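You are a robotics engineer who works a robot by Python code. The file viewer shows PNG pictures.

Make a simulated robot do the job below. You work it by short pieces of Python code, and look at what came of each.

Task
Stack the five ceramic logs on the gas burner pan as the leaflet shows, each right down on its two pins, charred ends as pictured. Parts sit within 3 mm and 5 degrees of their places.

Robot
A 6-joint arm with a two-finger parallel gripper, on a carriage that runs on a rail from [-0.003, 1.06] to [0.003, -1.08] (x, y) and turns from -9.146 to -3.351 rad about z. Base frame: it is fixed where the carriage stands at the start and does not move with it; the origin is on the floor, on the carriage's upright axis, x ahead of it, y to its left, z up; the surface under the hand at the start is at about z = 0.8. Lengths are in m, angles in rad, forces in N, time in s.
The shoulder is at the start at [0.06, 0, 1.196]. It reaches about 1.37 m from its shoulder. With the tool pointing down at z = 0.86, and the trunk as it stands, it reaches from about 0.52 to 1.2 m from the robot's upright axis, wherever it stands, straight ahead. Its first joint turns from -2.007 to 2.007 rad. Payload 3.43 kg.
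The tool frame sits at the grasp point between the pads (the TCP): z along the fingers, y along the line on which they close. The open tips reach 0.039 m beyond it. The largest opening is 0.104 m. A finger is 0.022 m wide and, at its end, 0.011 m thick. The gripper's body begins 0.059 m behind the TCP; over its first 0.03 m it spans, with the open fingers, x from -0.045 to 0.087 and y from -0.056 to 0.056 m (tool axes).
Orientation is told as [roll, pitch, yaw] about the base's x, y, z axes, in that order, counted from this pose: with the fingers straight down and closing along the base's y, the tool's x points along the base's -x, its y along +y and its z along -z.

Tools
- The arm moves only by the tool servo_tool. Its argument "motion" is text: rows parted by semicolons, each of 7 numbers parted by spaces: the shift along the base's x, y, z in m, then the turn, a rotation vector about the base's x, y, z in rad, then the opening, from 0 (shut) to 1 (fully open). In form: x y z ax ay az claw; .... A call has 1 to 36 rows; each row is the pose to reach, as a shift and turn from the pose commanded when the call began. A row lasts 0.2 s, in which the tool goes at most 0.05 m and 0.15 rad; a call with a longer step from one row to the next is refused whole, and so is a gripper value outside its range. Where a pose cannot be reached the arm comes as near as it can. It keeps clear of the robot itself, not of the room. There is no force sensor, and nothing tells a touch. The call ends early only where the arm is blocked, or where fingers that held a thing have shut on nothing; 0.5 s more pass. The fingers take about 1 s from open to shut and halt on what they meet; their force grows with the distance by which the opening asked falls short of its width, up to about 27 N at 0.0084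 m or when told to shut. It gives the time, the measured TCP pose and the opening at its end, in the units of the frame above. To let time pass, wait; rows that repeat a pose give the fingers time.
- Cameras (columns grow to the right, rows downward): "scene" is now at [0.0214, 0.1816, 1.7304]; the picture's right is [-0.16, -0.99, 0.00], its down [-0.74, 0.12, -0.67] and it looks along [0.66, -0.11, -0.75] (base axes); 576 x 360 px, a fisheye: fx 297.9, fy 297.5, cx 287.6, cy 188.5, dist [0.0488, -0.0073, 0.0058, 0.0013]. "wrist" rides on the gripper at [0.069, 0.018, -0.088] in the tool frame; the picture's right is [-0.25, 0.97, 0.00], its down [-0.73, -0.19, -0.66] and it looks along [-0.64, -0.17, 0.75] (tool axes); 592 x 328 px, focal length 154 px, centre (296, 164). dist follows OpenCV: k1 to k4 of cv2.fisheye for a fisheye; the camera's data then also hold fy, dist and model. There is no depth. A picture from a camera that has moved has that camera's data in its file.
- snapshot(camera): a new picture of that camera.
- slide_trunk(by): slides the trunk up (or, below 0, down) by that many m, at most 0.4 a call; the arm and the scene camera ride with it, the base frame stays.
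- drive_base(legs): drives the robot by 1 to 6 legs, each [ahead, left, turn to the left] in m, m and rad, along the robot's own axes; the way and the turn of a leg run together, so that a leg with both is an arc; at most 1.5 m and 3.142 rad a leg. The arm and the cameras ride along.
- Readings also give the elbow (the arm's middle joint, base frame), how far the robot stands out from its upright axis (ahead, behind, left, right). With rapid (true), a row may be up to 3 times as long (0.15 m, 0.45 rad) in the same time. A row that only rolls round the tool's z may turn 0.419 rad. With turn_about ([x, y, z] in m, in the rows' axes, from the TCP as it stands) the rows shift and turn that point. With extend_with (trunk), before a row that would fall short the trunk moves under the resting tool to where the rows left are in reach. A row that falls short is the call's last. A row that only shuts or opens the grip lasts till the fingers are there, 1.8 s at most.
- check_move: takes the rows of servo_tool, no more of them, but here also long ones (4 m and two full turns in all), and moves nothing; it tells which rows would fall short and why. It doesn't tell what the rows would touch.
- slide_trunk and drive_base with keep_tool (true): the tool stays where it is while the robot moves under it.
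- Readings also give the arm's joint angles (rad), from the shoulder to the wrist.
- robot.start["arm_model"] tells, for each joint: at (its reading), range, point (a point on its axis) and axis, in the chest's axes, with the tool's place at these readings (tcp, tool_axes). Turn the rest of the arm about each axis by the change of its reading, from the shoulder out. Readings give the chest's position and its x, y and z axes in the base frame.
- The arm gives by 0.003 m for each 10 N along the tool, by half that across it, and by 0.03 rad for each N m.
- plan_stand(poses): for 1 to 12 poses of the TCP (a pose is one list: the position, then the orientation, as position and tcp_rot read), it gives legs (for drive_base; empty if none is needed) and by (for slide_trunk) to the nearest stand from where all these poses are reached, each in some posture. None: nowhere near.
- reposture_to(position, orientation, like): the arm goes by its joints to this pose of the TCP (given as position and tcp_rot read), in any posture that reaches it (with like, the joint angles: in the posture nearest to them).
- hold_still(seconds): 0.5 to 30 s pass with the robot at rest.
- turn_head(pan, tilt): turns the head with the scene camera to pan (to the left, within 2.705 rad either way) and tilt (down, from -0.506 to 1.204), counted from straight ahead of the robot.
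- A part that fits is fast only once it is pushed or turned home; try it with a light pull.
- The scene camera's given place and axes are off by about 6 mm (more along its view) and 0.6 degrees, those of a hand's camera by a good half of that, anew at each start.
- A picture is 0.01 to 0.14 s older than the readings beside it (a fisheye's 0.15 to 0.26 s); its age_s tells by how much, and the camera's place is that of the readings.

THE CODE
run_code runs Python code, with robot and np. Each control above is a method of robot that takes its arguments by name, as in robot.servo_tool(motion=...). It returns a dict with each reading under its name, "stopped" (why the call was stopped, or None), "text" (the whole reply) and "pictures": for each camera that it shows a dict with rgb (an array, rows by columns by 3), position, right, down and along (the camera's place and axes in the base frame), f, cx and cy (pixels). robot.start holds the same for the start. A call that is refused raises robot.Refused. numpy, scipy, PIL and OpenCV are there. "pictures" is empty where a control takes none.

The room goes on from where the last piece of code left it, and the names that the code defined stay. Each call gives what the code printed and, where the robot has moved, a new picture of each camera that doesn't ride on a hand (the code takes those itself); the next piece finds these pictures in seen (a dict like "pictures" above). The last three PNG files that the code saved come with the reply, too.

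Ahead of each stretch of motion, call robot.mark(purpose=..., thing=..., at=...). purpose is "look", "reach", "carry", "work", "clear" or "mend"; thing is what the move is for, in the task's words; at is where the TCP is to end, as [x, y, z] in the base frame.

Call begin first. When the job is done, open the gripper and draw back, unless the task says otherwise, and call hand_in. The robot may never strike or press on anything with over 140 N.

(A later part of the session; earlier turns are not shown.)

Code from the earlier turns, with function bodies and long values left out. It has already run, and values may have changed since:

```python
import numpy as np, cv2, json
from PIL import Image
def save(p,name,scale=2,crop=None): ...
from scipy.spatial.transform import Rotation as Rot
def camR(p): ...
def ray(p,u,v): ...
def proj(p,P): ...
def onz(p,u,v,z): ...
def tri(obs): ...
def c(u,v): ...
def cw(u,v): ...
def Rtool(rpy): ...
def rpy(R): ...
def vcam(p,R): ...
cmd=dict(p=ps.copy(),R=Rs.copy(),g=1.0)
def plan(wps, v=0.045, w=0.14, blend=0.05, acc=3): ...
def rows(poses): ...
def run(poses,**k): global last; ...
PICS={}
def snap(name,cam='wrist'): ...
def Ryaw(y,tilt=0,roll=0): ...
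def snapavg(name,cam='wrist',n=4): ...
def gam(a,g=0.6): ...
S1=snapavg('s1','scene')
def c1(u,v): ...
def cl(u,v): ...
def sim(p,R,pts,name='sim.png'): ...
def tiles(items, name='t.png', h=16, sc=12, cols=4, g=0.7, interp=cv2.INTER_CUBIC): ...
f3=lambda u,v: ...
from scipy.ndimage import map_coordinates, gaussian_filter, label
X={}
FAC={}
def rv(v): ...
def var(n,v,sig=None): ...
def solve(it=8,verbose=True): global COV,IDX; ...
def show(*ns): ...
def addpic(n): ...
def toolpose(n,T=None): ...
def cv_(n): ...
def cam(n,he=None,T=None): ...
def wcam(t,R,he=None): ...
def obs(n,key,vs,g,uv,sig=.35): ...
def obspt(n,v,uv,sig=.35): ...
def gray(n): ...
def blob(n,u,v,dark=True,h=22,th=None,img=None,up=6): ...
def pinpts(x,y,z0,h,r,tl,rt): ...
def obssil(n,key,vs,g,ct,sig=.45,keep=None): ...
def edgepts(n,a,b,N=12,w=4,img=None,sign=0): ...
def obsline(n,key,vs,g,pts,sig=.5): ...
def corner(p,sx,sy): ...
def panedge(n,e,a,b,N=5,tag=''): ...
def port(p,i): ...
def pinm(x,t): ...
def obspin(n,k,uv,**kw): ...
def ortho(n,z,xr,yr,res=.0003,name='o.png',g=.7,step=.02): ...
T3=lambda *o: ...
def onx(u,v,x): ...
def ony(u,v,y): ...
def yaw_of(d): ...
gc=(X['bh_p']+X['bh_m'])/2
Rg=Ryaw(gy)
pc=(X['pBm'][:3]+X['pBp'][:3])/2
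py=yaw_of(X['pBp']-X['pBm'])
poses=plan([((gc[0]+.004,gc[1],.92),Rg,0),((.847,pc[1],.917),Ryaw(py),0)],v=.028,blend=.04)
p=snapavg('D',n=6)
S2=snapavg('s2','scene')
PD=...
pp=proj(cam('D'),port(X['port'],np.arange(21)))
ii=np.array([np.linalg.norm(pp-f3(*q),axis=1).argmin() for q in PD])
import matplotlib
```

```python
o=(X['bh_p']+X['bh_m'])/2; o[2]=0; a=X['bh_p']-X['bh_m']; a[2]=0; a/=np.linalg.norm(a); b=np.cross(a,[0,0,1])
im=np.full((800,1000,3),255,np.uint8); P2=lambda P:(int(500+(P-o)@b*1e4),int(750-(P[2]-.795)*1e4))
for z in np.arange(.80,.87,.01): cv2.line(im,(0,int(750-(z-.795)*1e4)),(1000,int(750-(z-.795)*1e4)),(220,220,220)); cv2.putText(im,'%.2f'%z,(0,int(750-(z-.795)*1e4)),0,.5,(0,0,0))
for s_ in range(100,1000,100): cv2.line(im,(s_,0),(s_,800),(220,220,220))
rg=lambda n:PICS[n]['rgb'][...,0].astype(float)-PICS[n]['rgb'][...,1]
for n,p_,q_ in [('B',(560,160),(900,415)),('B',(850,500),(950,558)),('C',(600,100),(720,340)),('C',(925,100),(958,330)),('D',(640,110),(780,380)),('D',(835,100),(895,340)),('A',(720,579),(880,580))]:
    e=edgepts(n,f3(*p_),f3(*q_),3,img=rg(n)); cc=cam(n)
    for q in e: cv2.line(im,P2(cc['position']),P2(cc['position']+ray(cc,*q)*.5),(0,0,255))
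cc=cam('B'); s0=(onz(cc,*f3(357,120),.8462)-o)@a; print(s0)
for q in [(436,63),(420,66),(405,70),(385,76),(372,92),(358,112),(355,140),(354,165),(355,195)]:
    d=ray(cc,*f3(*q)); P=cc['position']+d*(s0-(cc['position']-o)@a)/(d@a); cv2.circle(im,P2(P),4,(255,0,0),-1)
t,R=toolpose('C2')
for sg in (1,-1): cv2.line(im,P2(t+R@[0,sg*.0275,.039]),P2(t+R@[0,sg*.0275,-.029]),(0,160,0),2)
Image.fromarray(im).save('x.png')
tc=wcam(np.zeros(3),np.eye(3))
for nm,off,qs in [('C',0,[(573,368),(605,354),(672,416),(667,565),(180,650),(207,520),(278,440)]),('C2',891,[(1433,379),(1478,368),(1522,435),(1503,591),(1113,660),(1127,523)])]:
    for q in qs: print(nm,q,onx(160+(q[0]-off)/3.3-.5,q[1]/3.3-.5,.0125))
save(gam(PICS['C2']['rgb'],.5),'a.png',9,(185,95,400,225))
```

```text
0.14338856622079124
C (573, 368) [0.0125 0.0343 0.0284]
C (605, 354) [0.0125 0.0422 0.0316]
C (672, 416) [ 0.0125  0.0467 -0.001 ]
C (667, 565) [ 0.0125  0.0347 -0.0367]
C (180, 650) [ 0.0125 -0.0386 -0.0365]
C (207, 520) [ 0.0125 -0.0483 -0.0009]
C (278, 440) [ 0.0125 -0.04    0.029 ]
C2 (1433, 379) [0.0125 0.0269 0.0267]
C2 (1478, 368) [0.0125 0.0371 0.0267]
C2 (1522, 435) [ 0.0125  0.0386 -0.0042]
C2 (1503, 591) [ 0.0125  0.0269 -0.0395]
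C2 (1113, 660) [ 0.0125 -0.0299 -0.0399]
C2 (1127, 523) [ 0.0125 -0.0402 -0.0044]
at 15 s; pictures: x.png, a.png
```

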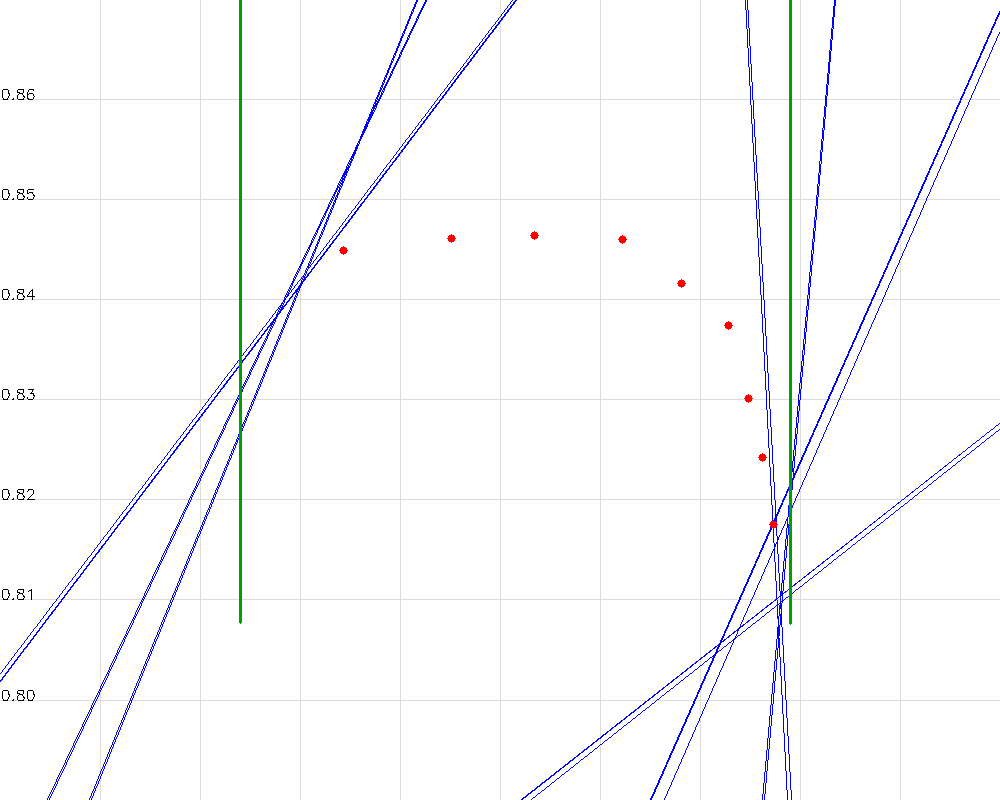

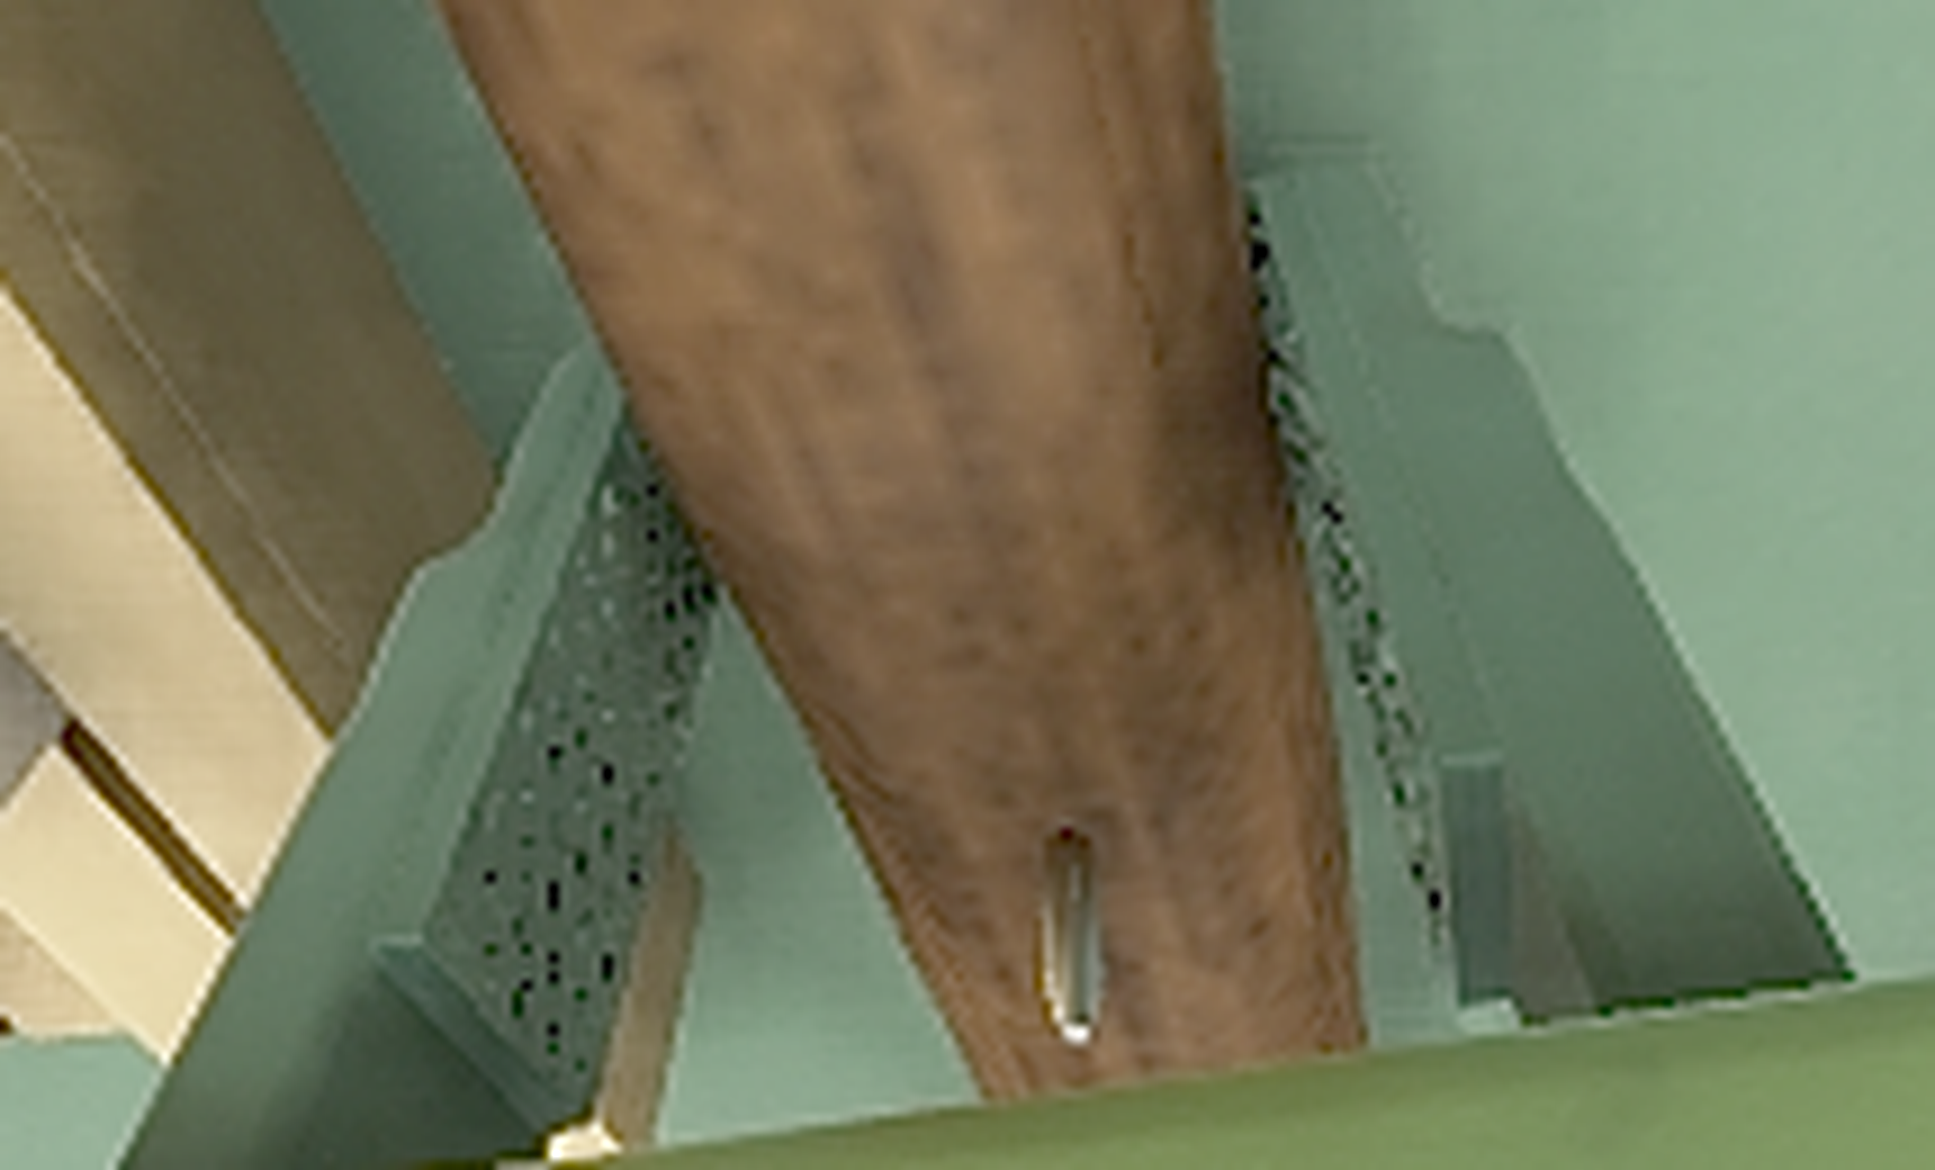

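```python
f5=lambda u,v:(140+u/5-.5,85+v/5-.5)
for q in [(1066,90),(1122,73),(1245,152),(1273,355),(270,545),(450,242)]: print('open',q,onx(*f5(*q),.0115))
for q in [(1066,90),(1065,190),(1273,355),(1247,498)]: print(q,ony(*f5(*q),.052))
for q in [(478,245),(526,325),(295,550),(400,635)]: print(q,ony(*f5(*q),-.052))
for nm,off,qs in [('C',0,[(573,368),(605,354),(672,416),(667,565),(180,650),(207,520),(278,440)]),('C2',891,[(1433,379),(1478,368),(1522,435),(1503,591),(1113,660),(1127,523)])]:
    for q in qs: print(nm,q,onx(160+(q[0]-off)/3.3-.5,q[1]/3.3-.5,.0115))
for q in [(880,382),(918,377),(940,447),(853,391),(825,395),(795,475)]: print('D',q,onx(*f3(*q),.0115))
p=snapavg('D2'); save(np.hstack([gam(PICS[n]['rgb'][110:230,230:340],.55) for n in('D','D2')]),'a.png',8)
```

```text
open (1066, 90) [0.0115 0.0509 0.0371]
open (1122, 73) [0.0115 0.0597 0.0381]
open (1245, 152) [0.0115 0.0641 0.0063]
open (1273, 355) [ 0.0115  0.051  -0.0301]
open (270, 545) [ 0.0115 -0.0553 -0.0305]
open (450, 242) [ 0.0115 -0.0573  0.0382]
(1066, 90) [0.0097 0.052  0.0412]
(1065, 190) [-0.0093  0.052   0.0431]
(1273, 355) [ 0.0099  0.052  -0.0284]
(1247, 498) [-0.0104  0.052  -0.0288]
(478, 245) [ 0.0102 -0.052   0.037 ]
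(526, 325) [-0.0083 -0.052   0.0372]
(295, 550) [ 0.0109 -0.052  -0.0314]
(400, 635) [-0.0091 -0.052  -0.0302]
C (573, 368) [0.0115 0.0346 0.0306]
C (605, 354) [0.0115 0.0426 0.0338]
C (672, 416) [0.0115 0.0472 0.0006]
C (667, 565) [ 0.0115  0.035  -0.0358]
C (180, 650) [ 0.0115 -0.0397 -0.0355]
C (207, 520) [ 0.0115 -0.0496  0.0007]
C (278, 440) [ 0.0115 -0.0412  0.0312]
C2 (1433, 379) [0.0115 0.0271 0.0289]
C2 (1478, 368) [0.0115 0.0374 0.0288]
C2 (1522, 435) [ 0.0115  0.039  -0.0026]
C2 (1503, 591) [ 0.0115  0.0271 -0.0387]
C2 (1113, 660) [ 0.0115 -0.0309 -0.0391]
C2 (1127, 523) [ 0.0115 -0.0413 -0.0029]
D (880, 382) [0.0115 0.0025 0.0207]
D (918, 377) [0.0115 0.0122 0.0186]
D (940, 447) [ 0.0115  0.0151 -0.0118]
D (853, 391) [ 0.0115 -0.0045  0.0194]
D (825, 395) [ 0.0115 -0.0122  0.0208]
D (795, 475) [ 0.0115 -0.0153 -0.0109]
at 15 s; pictures: a.png
```

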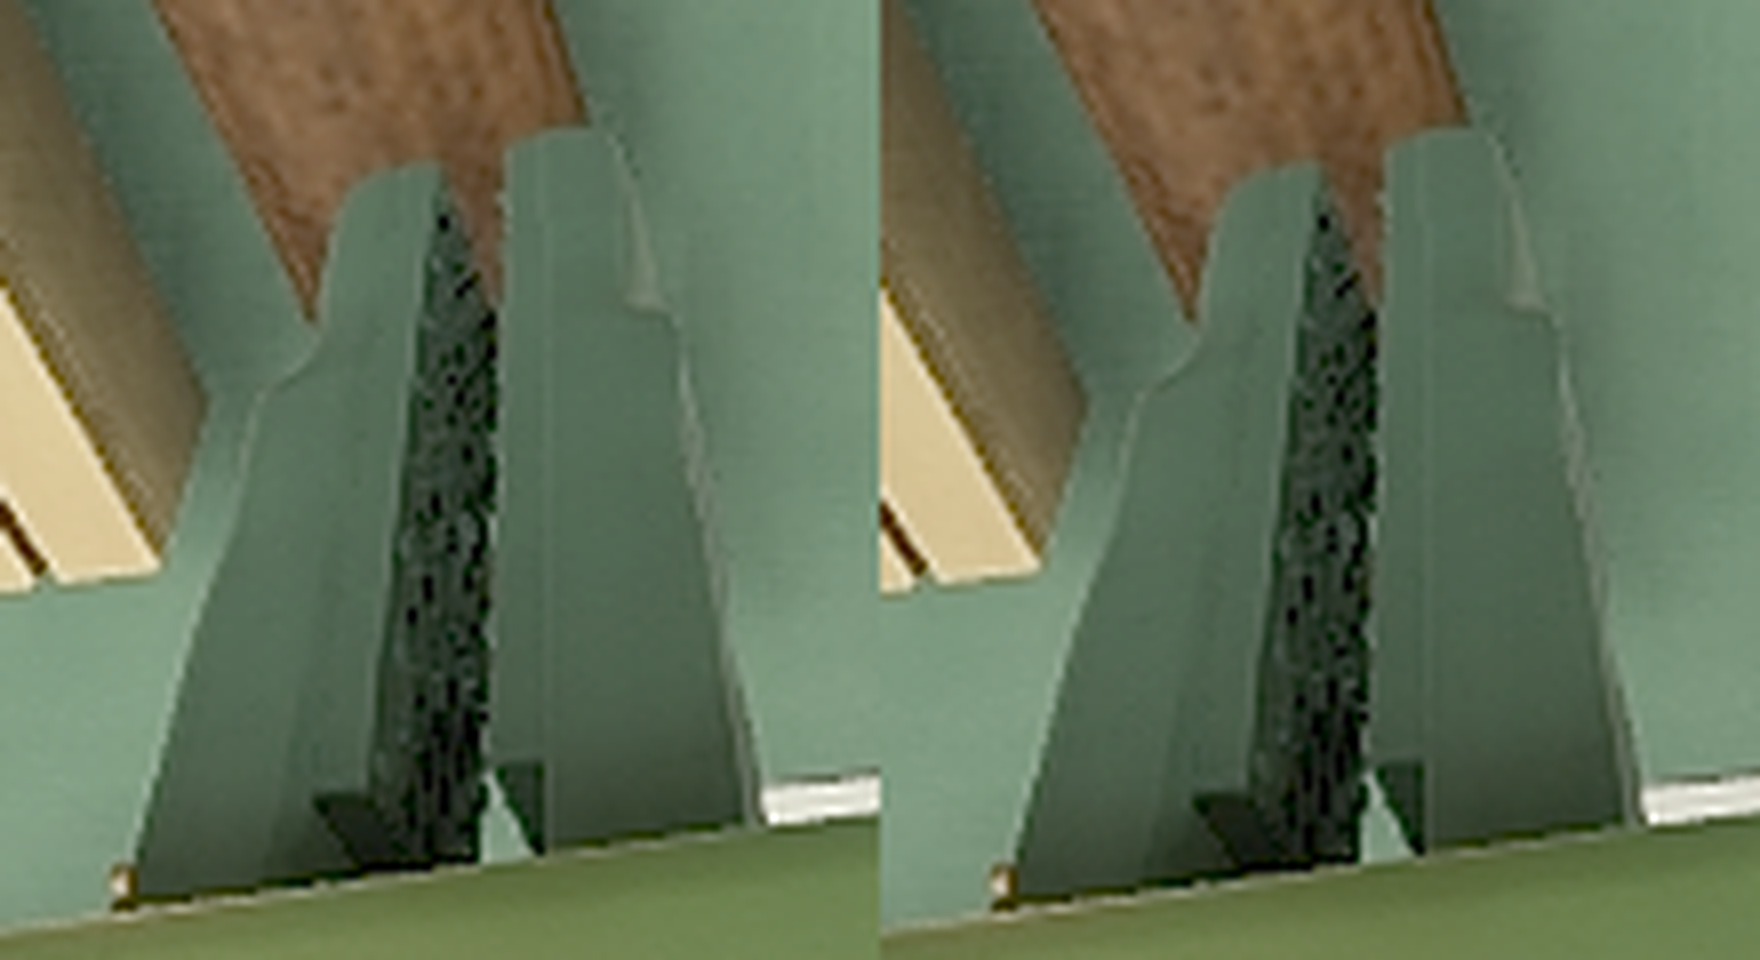

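```python
cmd['p'],cmd['R']=toolpose('D'); print(cmd['p'],rpy(cmd['R']))
reach=lambda gap:.0207+.176*gap
gc=(X['bh_p']+X['bh_m'])/2+(.001,0,0); gy=yaw_of(X['bh_p']-X['bh_m']); Rg=Ryaw(gy); go=.069/.104; print(gc,gy)
robot.mark(purpose='mend',thing='brown ceramic log',at=[gc[0],gc[1],0.837])
cmd['g']=go
poses=plan([((gc[0],gc[1],.905),Rg,go),((gc[0],gc[1],.837),Rg,go)],v=.013,blend=.02)
r=run(poses)
p=snapavg('E',n=6); save(gam(p['rgb'],.7),'w.png',3)
```

```text
[0.7245 0.1398 0.916 ] [-0.0007  0.0015 -1.4997]
[0.6995 0.1457 0.8466] -1.48575352603098
t 16.8 rows 10 stopped None pos [0.6997, 0.1459, 0.8366] rot [-0.002, 0.0, -1.486] gap 0.0689 err [ 0.0002  0.0002 -0.0004] [-0.0002  0.002  -0.0002] chest [-0.0009, -0.0005, 1.1952]
at 17 s; pictures: scene, w.png
```

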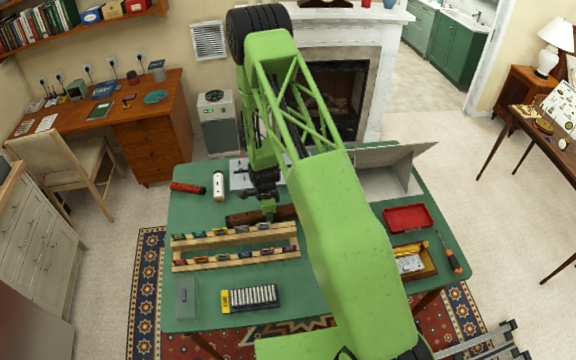

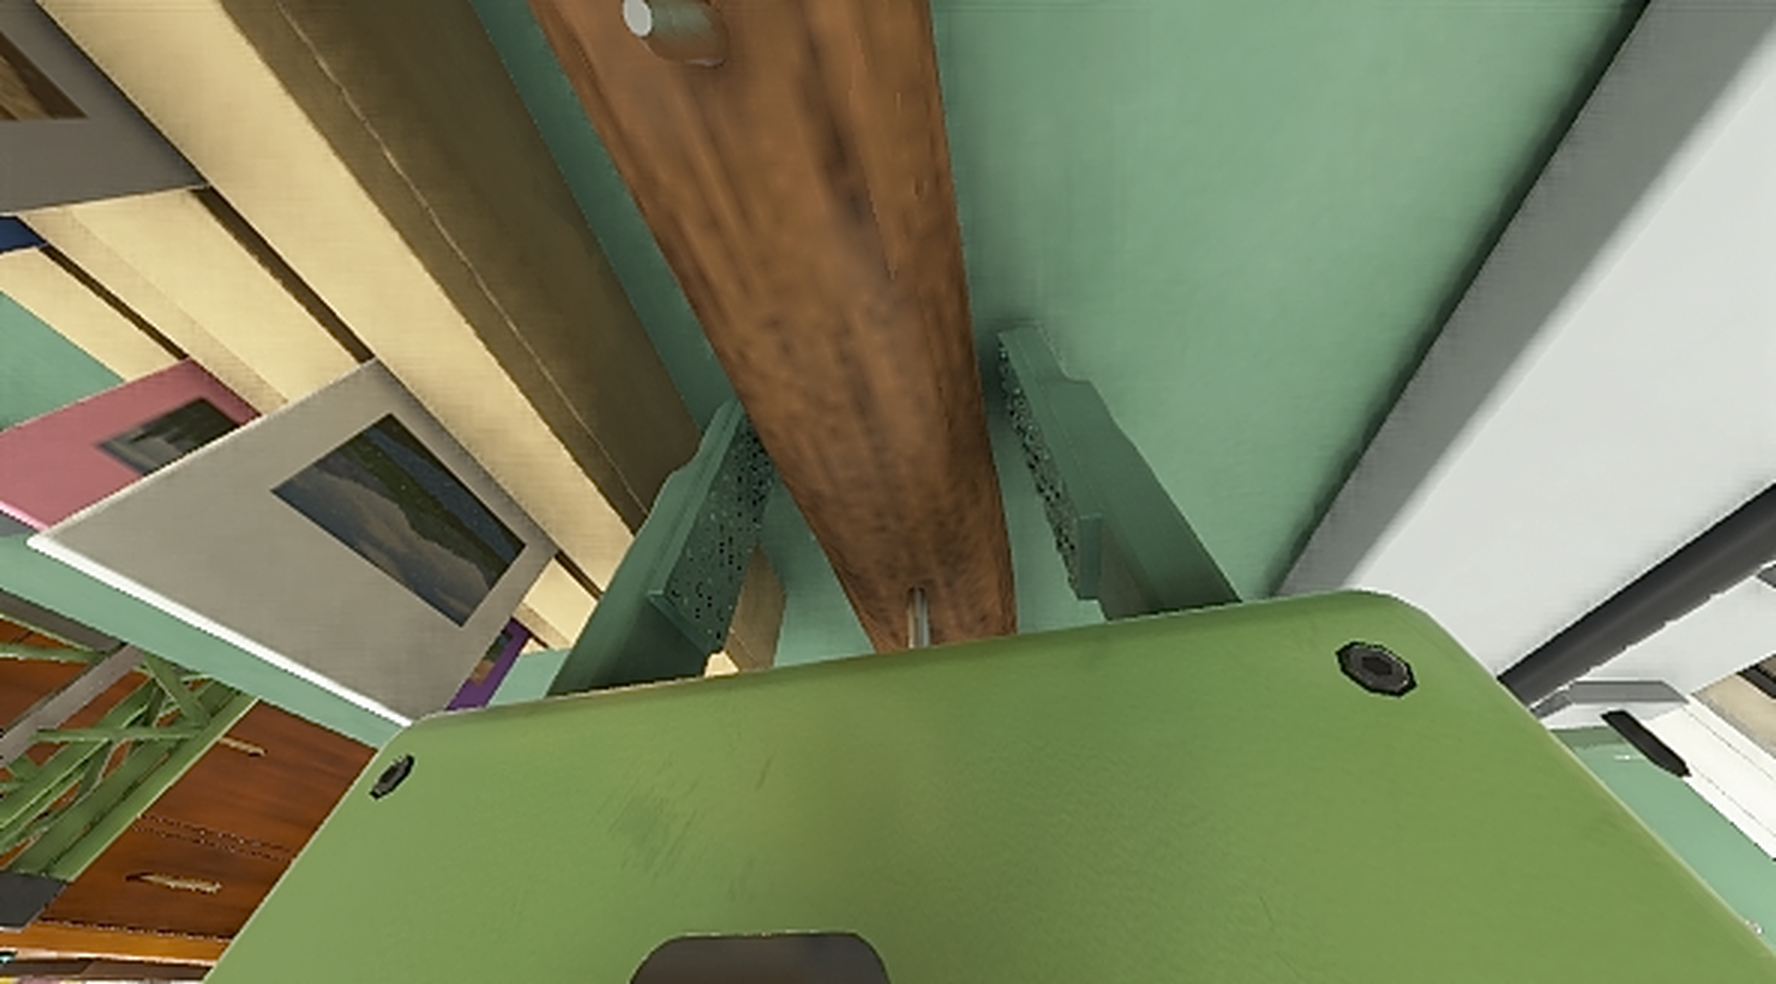

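```python
_run=run
def run(poses,**k):
    r=_run(poses,**k)
    if r['stopped']:
        print(r['text']); cmd['p']=np.array(r['position']); cmd['R']=Rtool(r['tcp_rot'])
    return r
r=run([(cmd['p'],cmd['R'],0.0)])
pc=(X['pBm'][:3]+X['pBp'][:3])/2; py=yaw_of(X['pBp']-X['pBm']); print(pc,py)
robot.mark(purpose='carry',thing='brown ceramic log',at=[pc[0],pc[1],0.862])
p=snapavg('E2',n=3)
poses=plan([((gc[0]+.002,gc[1],.91),Rg,0),((.843,pc[1],.905),Ryaw(py),0)],v=.026,blend=.04,acc=4)
r=run(poses)
p=snapavg('F',n=6); save(gam(p['rgb'],.7),'w.png',3)
```

```text
t 17.9 rows 1 stopped None pos [0.7001, 0.1458, 0.8368] rot [-0.004, 0.001, -1.486] gap 0.0548 err [ 0.0006  0.0001 -0.0002] [ 0.0007  0.0041 -0.0002] chest [-0.0009, -0.0005, 1.1952]
[0.8904 0.0997 0.825 ] -1.5724987881657224
t 20.6 rows 12 stopped None pos [0.8437, 0.0989, 0.9038] rot [0.0, -0.002, -1.573] gap 0.0548 err [ 0.0007 -0.0008 -0.0012] [-0.002   0.     -0.0005] chest [-0.0007, -0.0005, 1.1952]
at 21 s; pictures: scene, w.png
```

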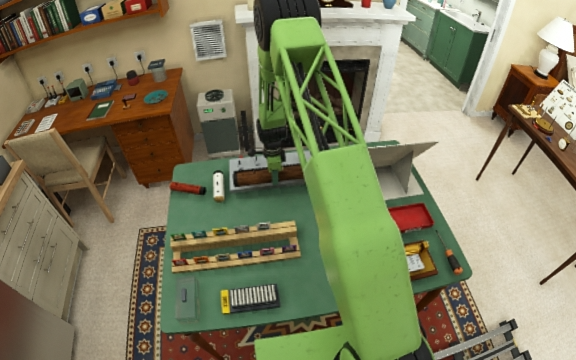

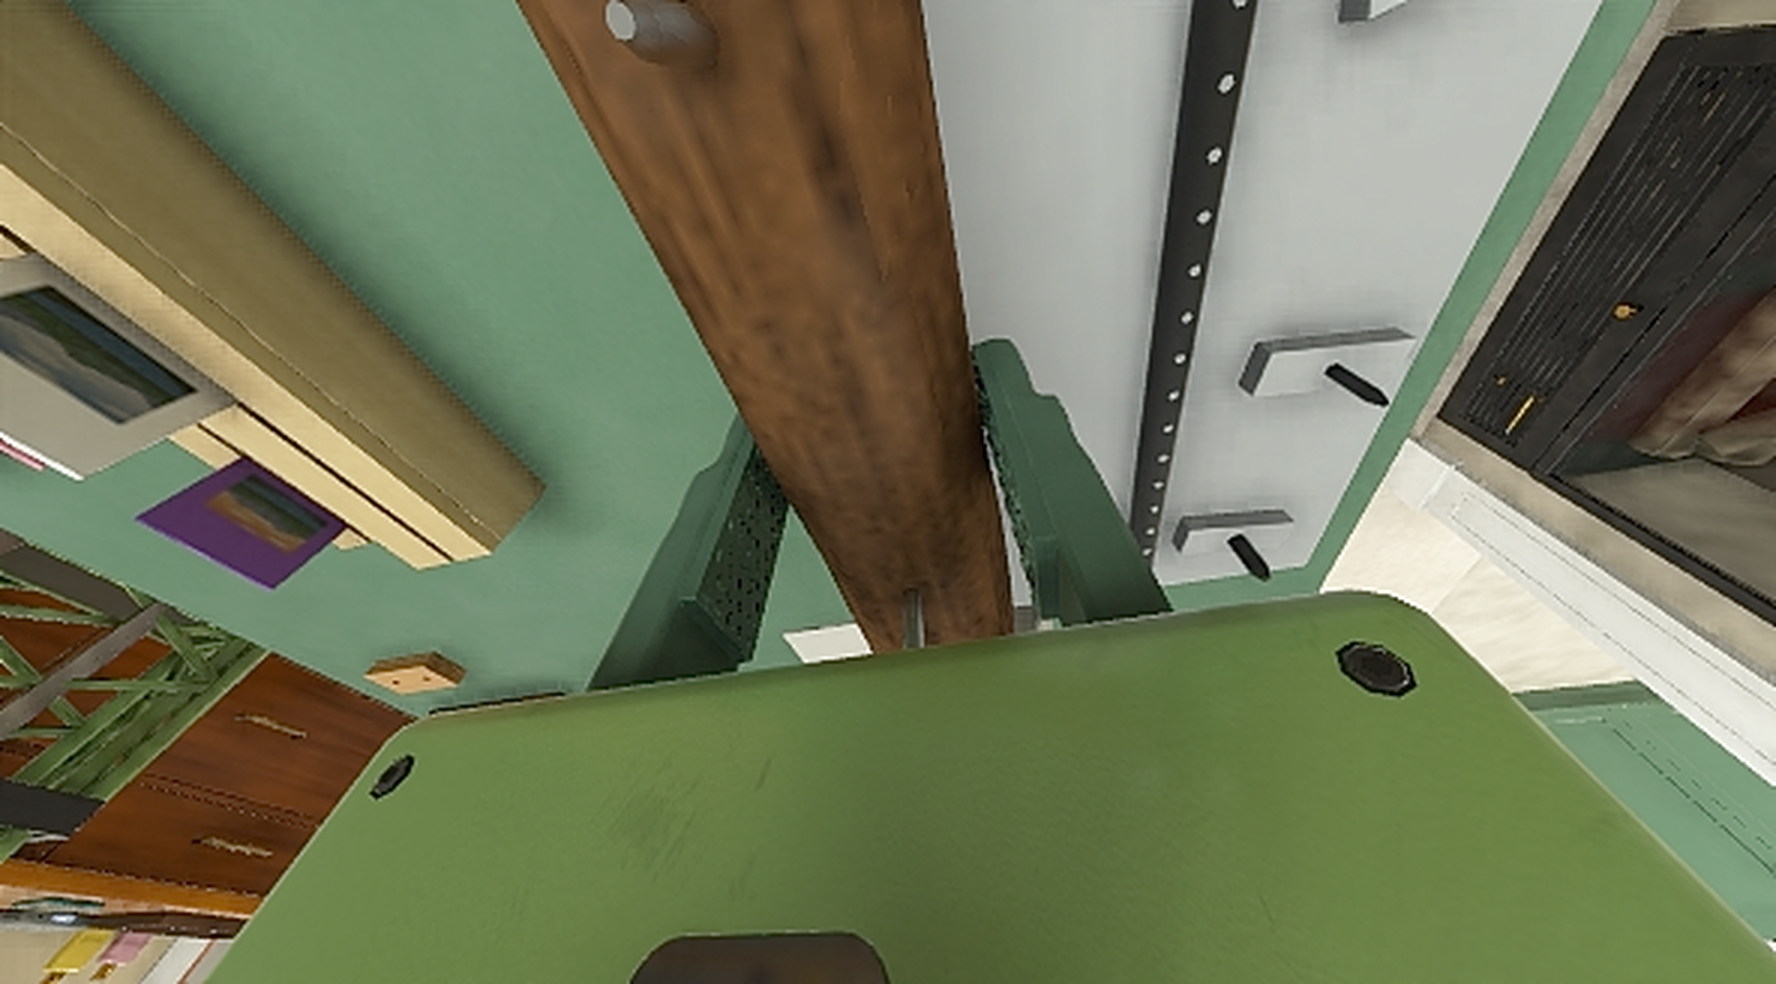

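```python
for n in ['E','E2','F']: addpic(n)
def autoports(n,ii,sig=.4):
    ii=np.array(ii); pp=proj(cam(n),port(X['port'],ii)); G=gray(n); uv=[]
    for q in pp:
        u,v=np.round(q).astype(int); mx=gaussian_filter(G,.5)[max(v-2,0):v+3,u-2:u+3].max(); c_,ct=blob(n,*q,dark=False,h=6,th=(mx+35)/2+8); uv.append(c_)
    uv=np.array(uv); d=uv-pp; ok=np.linalg.norm(d-np.median(d,0),axis=1)<1.2; print('ports',n,ok.sum(),np.round(d,1).tolist())
    obs(n,'ports',['port'],lambda p,i=ii[ok]:port(p,i),uv[ok],sig)
def autopin(n,k,**kw):
    uv=proj(cam(n),X[k][:3]+(0,0,.011))[0]; obspin(n,k,uv,**kw)
autoports('F',range(2,15)); autopin('F','pW1',th=62); autopin('F','pW2',th=68)
panedge('F','far',f3(1598,10),f3(1430,325),6); panedge('F','far',f3(1378,425),f3(1310,555),3,'b')
obspt('F','stand',f3(781,633),.7); autopin('D','pW1',th=45)
for n,a_,b_ in [('C',(1715,10),(1325,580)),('E',(1765,60),(1352,580))]: pass
solve(); show('he','TF','pBm','pBp','bh_p','bh_m','bt_p')
# log frame: origin mid-holes on the top face, x toward the char
def frame(hp,hm):
    a=hp-hm; a=a/np.linalg.norm(a); y=np.cross([0,0,1],a); y/=np.linalg.norm(y); return (hp+hm)/2,np.c_[a,y,np.cross(a,y)]
def photo(nref,pose_ref,n,pose0,pts,free=(0,1,2,3,4,5),extra=None):
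    # align the picture n to nref over the surface points pts (log frame)
    from scipy.optimize import least_squares
    def prep(n,s):
        a=np.log(PICS[n]['rgb'][...,0].astype(float)+8); return gaussian_filter(a,s)-gaussian_filter(a,s*3+2)
    x=np.zeros(6); fr=list(free)
    def pose(x): return pose0[0]+pose0[1]@x[:3],pose0[1]@rv(x[3:])
    for s in (2,1.2,.8):
        A,B=prep(nref,s),prep(n,s); q=proj(cam(nref),pose_ref[0]+pts@pose_ref[1].T); a=map_coordinates(A,[q[:,1],q[:,0]],order=1); cc=cam(n)
        def f(y):
            z=np.zeros(6); z[fr]=y; t,R=pose(z); q=proj(cc,t+pts@R.T); r=(map_coordinates(B,[q[:,1],q[:,0]],order=1)-a)/.02/5
            if extra: r=np.r_[r,extra(cc,t,R)]
            return r
        so=least_squares(f,x[fr],diff_step=None,x_scale=np.array([.001]*3+[.01]*3)[fr]); x[fr]=so.x
    print(n,'d',x,'sd',np.sqrt(np.diag(np.linalg.inv(so.jac.T@so.jac))),'rms',so.fun[:len(a)].std()*.1,a.std(),'extra',so.fun[len(a):].round(1)); return pose(x)
LB0=frame(X['bh_p'],X['bh_m']); btp=(X['bt_p']-LB0[0])@LB0[1]; btm=(X['bt_m']-LB0[0])@LB0[1]; print(btp,btm)
ss,bb=np.meshgrid(np.arange(-.022,.062,.0006),np.arange(-.011,.019,.0005))
pts=np.c_[ss.ravel(),bb.ravel(),np.interp(abs(bb.ravel()),[0,.012,.022,.0275],[0,0,-.009,-.031])]
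def tipx(n,uv):
    c_=blob(n,*uv,dark=False,h=9,th=100)[0]; return lambda cc,t,R:(proj(cc,t+R@btp)[0]-c_)/.4
tiles([(n,*q) for q in [(220,16),(304,204)] for n in ['C','E','E2','F']],h=22,sc=10)
LE=photo('C',LB0,'E',LB0,pts,extra=tipx('E',f3(638,17)))
def intool(n,Lp): t,R=toolpose(n); return (Lp[0]-t)@R,R.T@Lp[1]
def toworld(n,Lt): t,R=toolpose(n); return t+R@Lt[0],R@Lt[1]
LE2=photo('C',LB0,'E2',LE,pts,extra=tipx('E2',f3(632,18)))
LF=photo('C',LB0,'F',toworld('F',intool('E2',LE2)),pts,extra=tipx('F',f3(622,20)))
for n,Lp in [('C',LB0),('E',LE),('E2',LE2),('F',LF)]:
    t,R=intool(n,Lp); print(n,t,Rot.from_matrix(R@np.diag([1,-1,-1])).as_rotvec())
```

```text
ports F 12 [[-0.2, -1.3], [-0.0, -1.3], [-0.2, -1.4], [-0.0, -1.3], [-0.0, -1.4], [-0.1, -1.4], [0.1, -1.5], [0.1, -1.5], [0.2, -1.5], [0.2, -1.6], [0.3, -1.7], [0.3, -1.6], [-0.1, -2.7]]
cost 158.2 dof 513
  BAD pt_s1_pW2 [0. 3.]
  BAD pt_s1_pG1 [0.4 3.1]
he [-0.003  -0.      0.0014 -0.0001 -0.0017  0.0005 -0.0001  0.    ] +- [0.7  0.62 1.54 1.03 1.3  1.99 1.51 1.  ]
TF [-0.     -0.0008  0.0005 -0.0015 -0.0012  0.0003] +- [0.27 0.27 0.26 1.06 1.06 0.95]
pBm [ 0.8902 -0.0204  0.8256  0.0244  0.0036] +- [0.5  0.47 1.69 0.36 0.11]
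pBp [0.8905 0.2205 0.8255 0.0244 0.0023] +- [0.77 0.82 1.69 0.37 0.18]
bh_p [0.6878 0.266  0.8473] +- [0.76 0.86 1.75]
bh_m [0.7085 0.0261 0.8474] +- [0.56 0.61 1.73]
bt_p [0.6917 0.2211 0.8666] +- [0.66 0.72 1.71]
[0.0753 0.     0.0193] [-0.0366  0.      0.0193]
E d [-0.0006 -0.0013 -0.0004 -0.0005 -0.0039  0.0034] sd [0.     0.     0.0001 0.0033 0.0033 0.0014] rms 0.012736964447318153 0.06289905066753178 extra [0.2 1.5]
E2 d [-0.      0.0009  0.0004 -0.0088 -0.0002  0.0026] sd [0.     0.     0.0001 0.0032 0.0032 0.0014] rms 0.015645109056748676 0.06289905066753178 extra [-0.6  1.4]
F d [ 0.     -0.0001 -0.0001 -0.0079 -0.0092  0.0006] sd [0.     0.     0.0001 0.0032 0.0033 0.0015] rms 0.02599387055092277 0.06289905066753178 extra [-3.1  2.8]
C [-0.0003 -0.0031 -0.0011] [-0.0025  0.0002  0.0008]
E [-0.0001 -0.0008 -0.0103] [-0.0016  0.0035 -0.0039]
E2 [-0.0001 -0.002  -0.0106] [-0.0126  0.0035 -0.0064]
F [-0.0001 -0.0019 -0.0105] [-0.0205  0.0127 -0.007 ]
at 21 s; pictures: t.png
```

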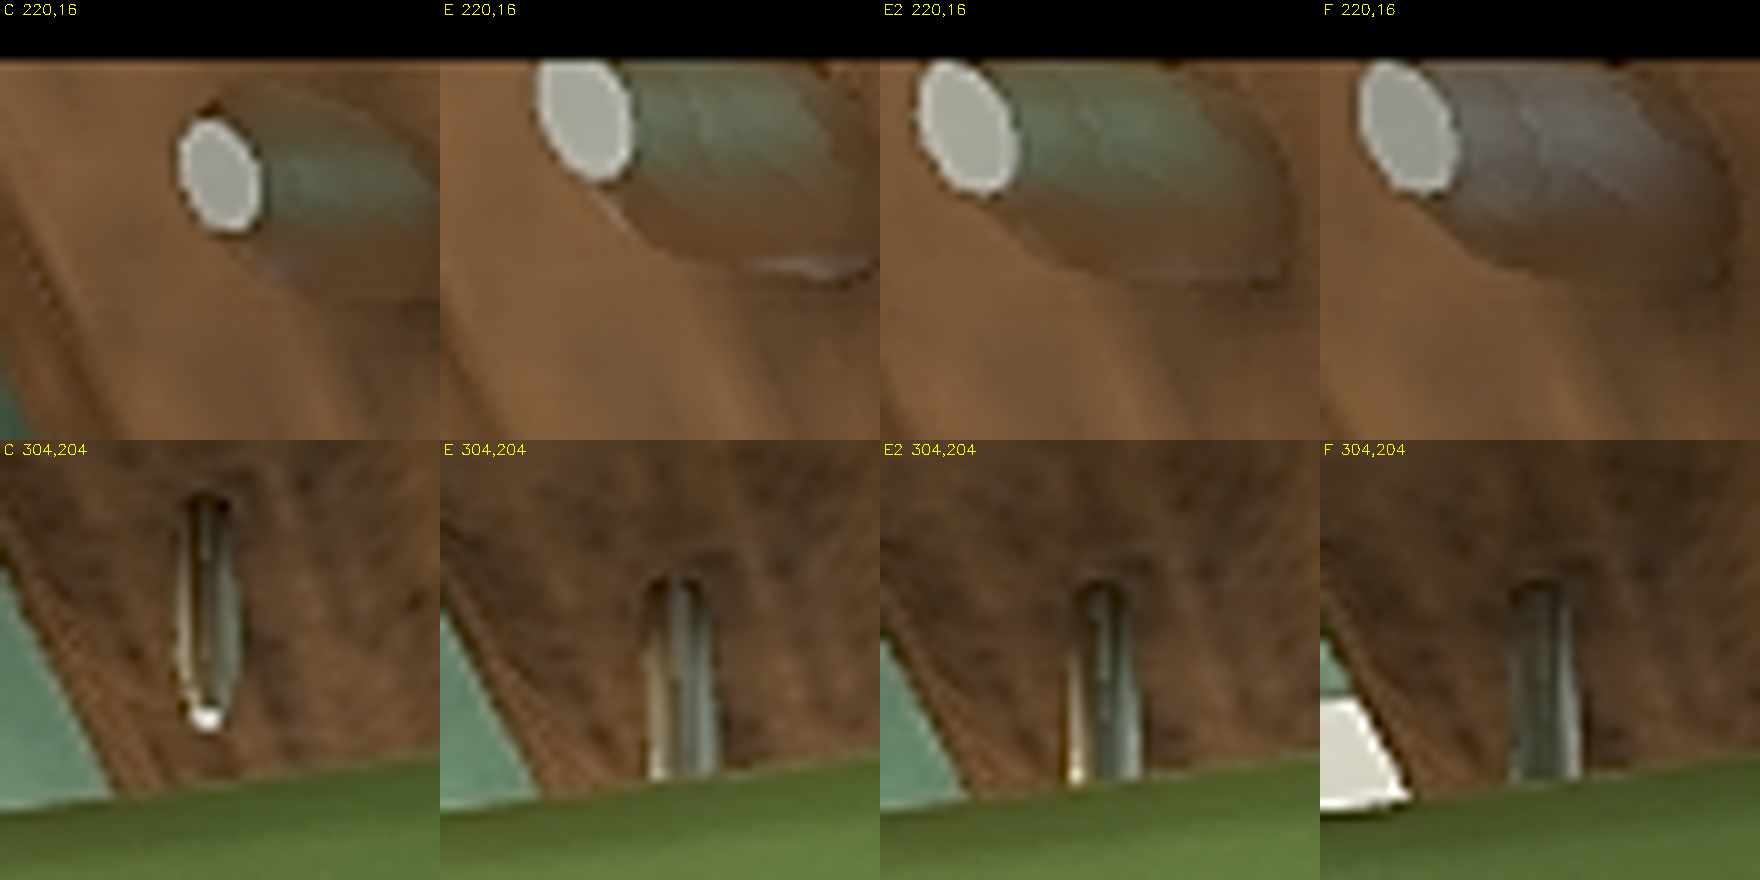

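```python
def sil_ref(n,Lp,a,b,z):
    e=edgepts(n,a,b,8,img=rg(n)); cc=cam(n); o=(cc['position']-Lp[0])@Lp[1]; Q=[]
    for q in e: d=ray(cc,*q)@Lp[1]; Q.append(o+d*(z-o[2])/d[2])
    Q=np.array(Q); k=np.polyfit(Q[:,0],Q[:,1],1); print('sil',n,k,Q[:,0].round(3),(Q[:,1]*1000).round(2)); return np.array([[s,np.polyval(k,s),z] for s in(0,.07)])
sl_=sil_ref('C',LB0,f3(556,10),f3(872,645),-.008); sr_=sil_ref('C',LB0,f3(915,10),f3(1005,625),-.028)
def silx(n,segs,lines):
    es=[edgepts(n,f3(*a),f3(*b),8,img=rg(n)) for a,b in segs]
    def f(cc,t,R):
        out=[]
        for e,Ln in zip(es,lines):
            P,Q=t+Ln@R.T; nr=camR(cc).T@np.cross(P-cc['position'],Q-cc['position']); out+=list((np.c_[e-(cc['cx'],cc['cy']),np.full(len(e),cc['f'])]@nr)/np.hypot(nr[0],nr[1])/.3)
        return np.array(out)
    return f
def tipx(n,uv,th=118):
    c_=blob(n,*uv,dark=False,h=9,th=th)[0]; print(c_); return lambda cc,t,R:(proj(cc,t+R@btp)[0]-c_)/.3
segs=[((520,10),(868,645)),((921,10),(1013,625))]
for n in['E2','F']:
    f1=tipx(n,f3(622,20)); f2=silx(n,segs,[sl_,sr_])
    Lp=photo('C',LB0,n,toworld(n,intool('E2',LE2)),pts,extra=lambda *a:np.r_[f1(*a),f2(*a)]); t,R=intool(n,Lp); print(n,t,Rot.from_matrix(R@np.diag([1,-1,-1])).as_rotvec())
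LF=Lp
sil_ref('B',LB0,f3(450,75),f3(1000,490),-.036);sil_ref('B',LB0,f3(380,218),f3(680,400),-.004);sil_ref('B',LB0,f3(750,441),f3(960,563),-.004)
for s in (1,-1): print(LF[0]+LF[1]@[s*.1204,0,-.046])
print(toolpose('F')[0]-cmd['p'],Rot.from_matrix(toolpose('F')[1]@cmd['R'].T).as_rotvec())
```

```text
sil C [-0.0026  0.0225] [ 0.081  0.072  0.061  0.047  0.03   0.009 -0.02  -0.059] [22.21 22.27 22.27 22.46 22.49 22.67 22.3  22.67]
sil C [ 0.0022 -0.0277] [ 0.069  0.058  0.045  0.03   0.01  -0.014 -0.046 -0.089] [-27.93 -27.73 -27.57 -27.37 -27.2  -27.48 -28.46 -27.82]
[206.0024   5.9353]
E2 d [-0.      0.     -0.0001  0.0014  0.0027  0.0004] sd [0.     0.     0.0001 0.0017 0.0022 0.0009] rms 0.01570694899865714 0.06289905066753178 extra [ 0.1  1.2  1.3  0.6  0.5  0.2 -0.1 -1.   0.5  0.2  1.9  0.2 -0.8 -2.1
 -2.  -1.7  1.1  0.6]
E2 [-0.0001 -0.0021 -0.0106] [-0.0112  0.0007 -0.0067]
[206.2116   6.961 ]
F d [-0.0001 -0.     -0.0004  0.     -0.0007  0.0026] sd [0.     0.     0.0001 0.0017 0.0022 0.001 ] rms 0.026413051263430305 0.06289905066753178 extra [-0.4  1.8  2.2  1.4  1.1  0.3 -0.5 -2.1 -0.2 -0.5  1.4 -0.2 -1.2 -2.4
 -2.5 -2.   0.7 -0.8]
F [-0.0002 -0.002  -0.0103] [-0.0126  0.0042 -0.0089]
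sil B [ 0.0001 -0.0247] [ 0.133  0.11   0.084  0.055  0.022 -0.017 -0.062 -0.115] [-24.62 -24.39 -24.22 -25.28 -25.47 -24.22 -24.2  -24.84]
sil B [0.0073 0.0179] [0.132 0.121 0.109 0.097 0.083 0.069 0.054 0.038] [19.26 18.63 18.61 18.62 18.79 18.25 17.9  18.69]
sil B [-0.0081  0.0183] [-0.013 -0.027 -0.043 -0.059 -0.077 -0.096 -0.116 -0.137] [18.76 18.12 18.16 18.59 19.29 19.56 19.45 18.85]
[0.8411 0.2202 0.8686]
[ 0.843  -0.0206  0.8682]
[ 0.0005  0.0002 -0.0009] [-0.0023 -0.0005  0.0006]
at 21 s; pictures: none, as the robot has not moved
```

```python
FL=np.diag([1.,-1,-1])
inh=(np.array([-0.0001,-0.002,-0.0105]),rv([-0.010,0.002,-0.0065])@FL)
def tool_for(Lw,inh): R=Lw[1]@inh[1].T; return Lw[0]-R@inh[0],R
HB=.0468
Lt=frame(X['pBp'][:3]+(0,0,HB),X['pBm'][:3]+(0,0,HB)); tp,tR=tool_for(Lt,inh); print(tp,rpy(tR))
def offs(n): t,R=toolpose(n); c_=PICS[n]['cmd']; return t-c_['p'],R@c_['R'].T
dp,dR=offs('F'); cp,cR=tp-dp,dR.T@tR
poses=plan([(cp+(0,0,.041),cR,0),(cp+(0,0,.031),cR,0)],v=.016,blend=.008)
r=run(poses)
p=snapavg('G',n=6); save(gam(p['rgb'],.7),'w.png',3)
```

```text
[0.8922 0.1001 0.8619] [-0.01   -0.0024 -1.5782]
t 22.2 rows 6 stopped None pos [0.8933, 0.0994, 0.8942] rot [-0.009, -0.001, -1.58] gap 0.0548 err [ 0.0016 -0.0005  0.0004] [-0.001  -0.0015 -0.0012] chest [-0.0006, -0.0004, 1.1952]
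at 22 s; pictures: scene, w.png
```

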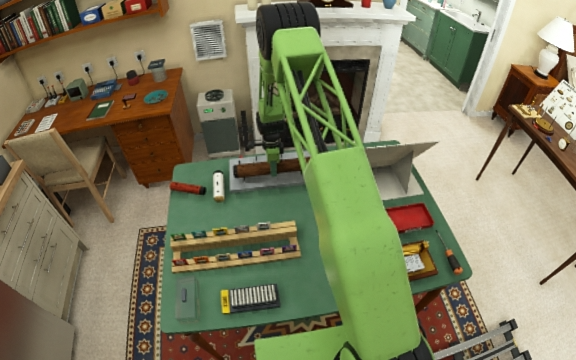

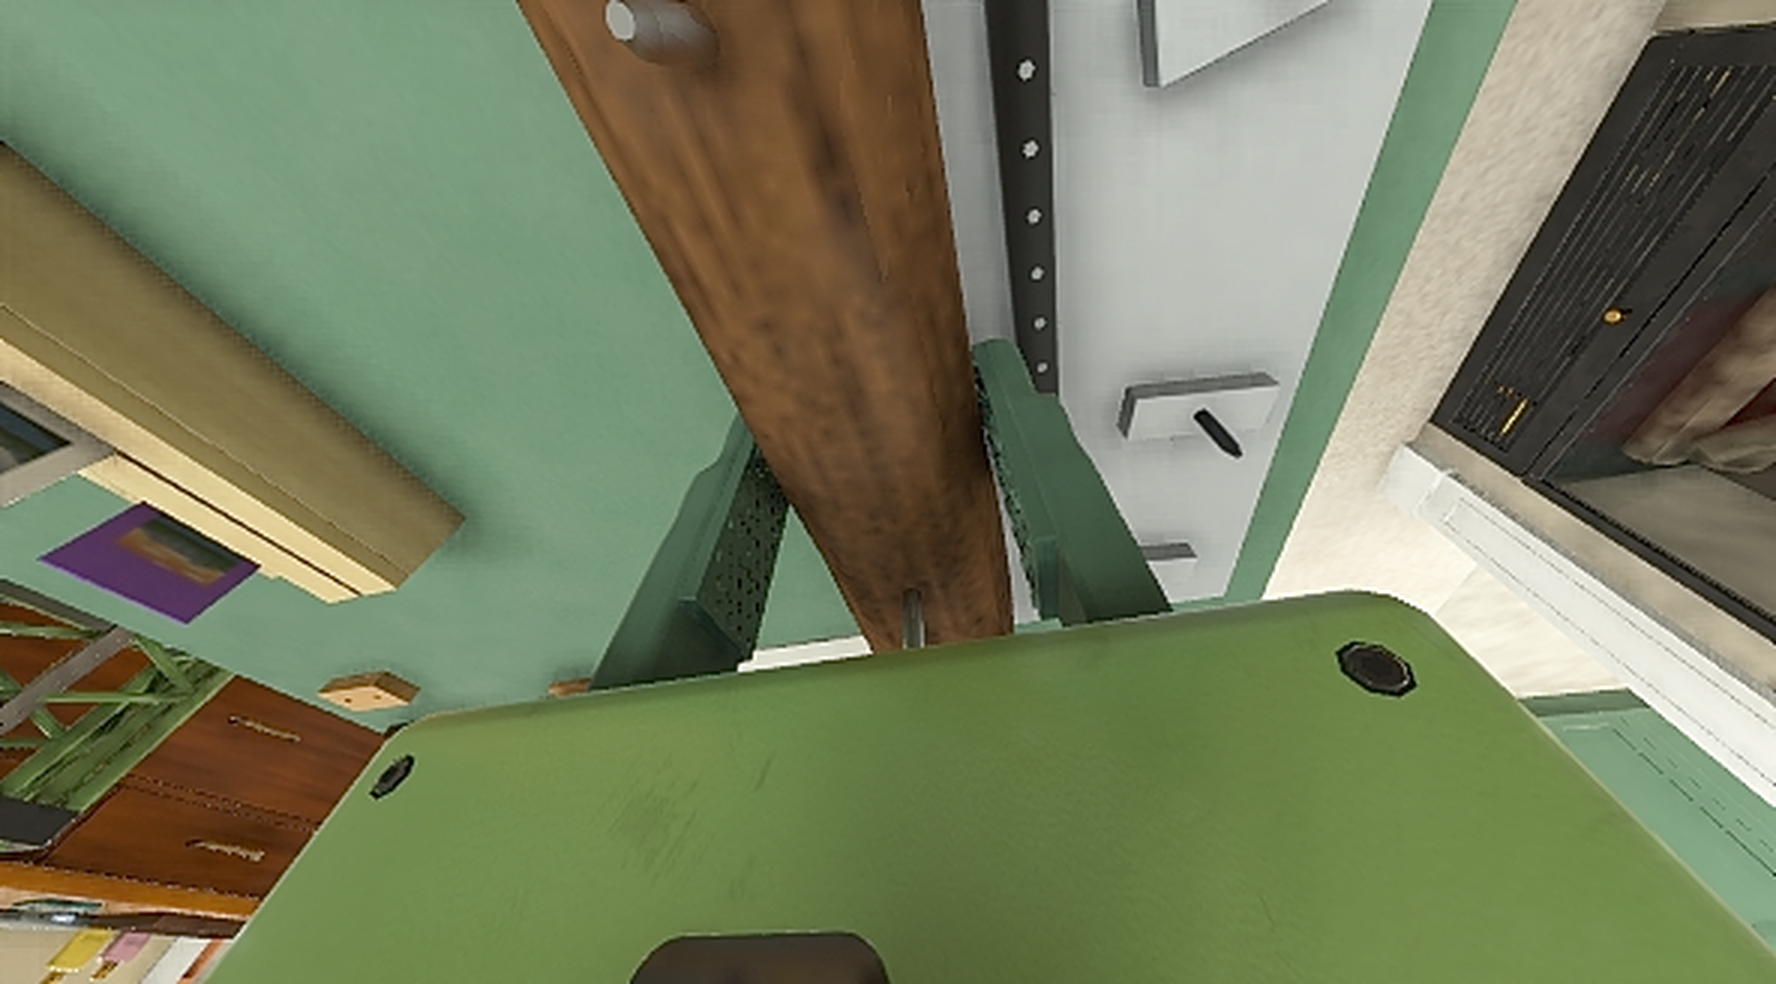

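```python
addpic('G'); autoports('G',range(9,15)); autopin('G','pW2',th=75); panedge('G','far',f3(1428,10),f3(1228,585),8)
solve(); show('he','TG','pBm','pBp','port')
Lt=frame(X['pBp'][:3]+(0,0,HB),X['pBm'][:3]+(0,0,HB)); tp,tR=tool_for(Lt,inh); print(tp,rpy(tR))
t,R=toolpose('G'); print(t,rpy(R)); LG=toworld('G',inh)
for s,k in ((1,'pBp'),(-1,'pBm')): print(LG[0]+LG[1]@[s*.1204,0,-HB]-X[k][:3])
```

```text
ports G 6 [[-1.6, 0.7], [-1.8, 0.5], [-2.0, 0.8], [-2.2, 0.9], [-2.4, 1.1], [-2.7, 1.5]]
cost 173.8 dof 555
  BAD pt_s1_pW2 [0.  3.1]
  BAD pt_s1_pG1 [0.5 3.1]
he [-0.0038  0.0003  0.0016 -0.     -0.0018  0.0015 -0.0003  0.    ] +- [0.6  0.55 1.48 1.02 1.27 1.77 1.48 1.  ]
TG [ 0.001   0.0001  0.0001  0.0002  0.0003 -0.0005] +- [0.25 0.25 0.25 1.13 1.08 1.  ]
pBm [ 0.8899 -0.0208  0.826   0.0243  0.0036] +- [0.45 0.41 1.6  0.36 0.11]
pBp [0.8902 0.2195 0.8259 0.0243 0.0022] +- [0.67 0.71 1.6  0.37 0.18]
port [ 0.9414 -0.0507  0.8382 -0.0051  0.015 ] +- [0.5  0.48 1.59 2.05 0.04]
[0.8919 0.0994 0.8622] [-0.01   -0.0024 -1.5788]
[0.8927 0.0996 0.8939] [-0.0076 -0.0004 -1.5792]
[0.0009 0.0006 0.0319]
[0.0008 0.     0.0314]
at 22 s; pictures: none, as the robot has not moved
```

```python
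dp,dR=offs('G'); cp,cR=tp-dp,cmd['R']; print(dp)
poses=plan([(cp+(0,0,.026),cR,0),(cp+(0,0,.0003),cR,0)],v=.005,blend=.002,acc=2)
r=run(poses)
p=snapavg('H',n=6); save(gam(p['rgb'],.7),'w.png',3)
tipx('H',f3(622,20))
```

```text
[ 0.001  -0.0003  0.0001]
t 24.0 rows 8 stopped None pos [0.8922, 0.1, 0.8626] rot [-0.009, -0.003, -1.582] gap 0.0548 err [0.0013 0.0004 0.0002] [-0.003  -0.0014 -0.0032] chest [-0.0009, -0.0005, 1.1953]
[206.2198   6.4505]
at 24 s; pictures: scene, w.png
```

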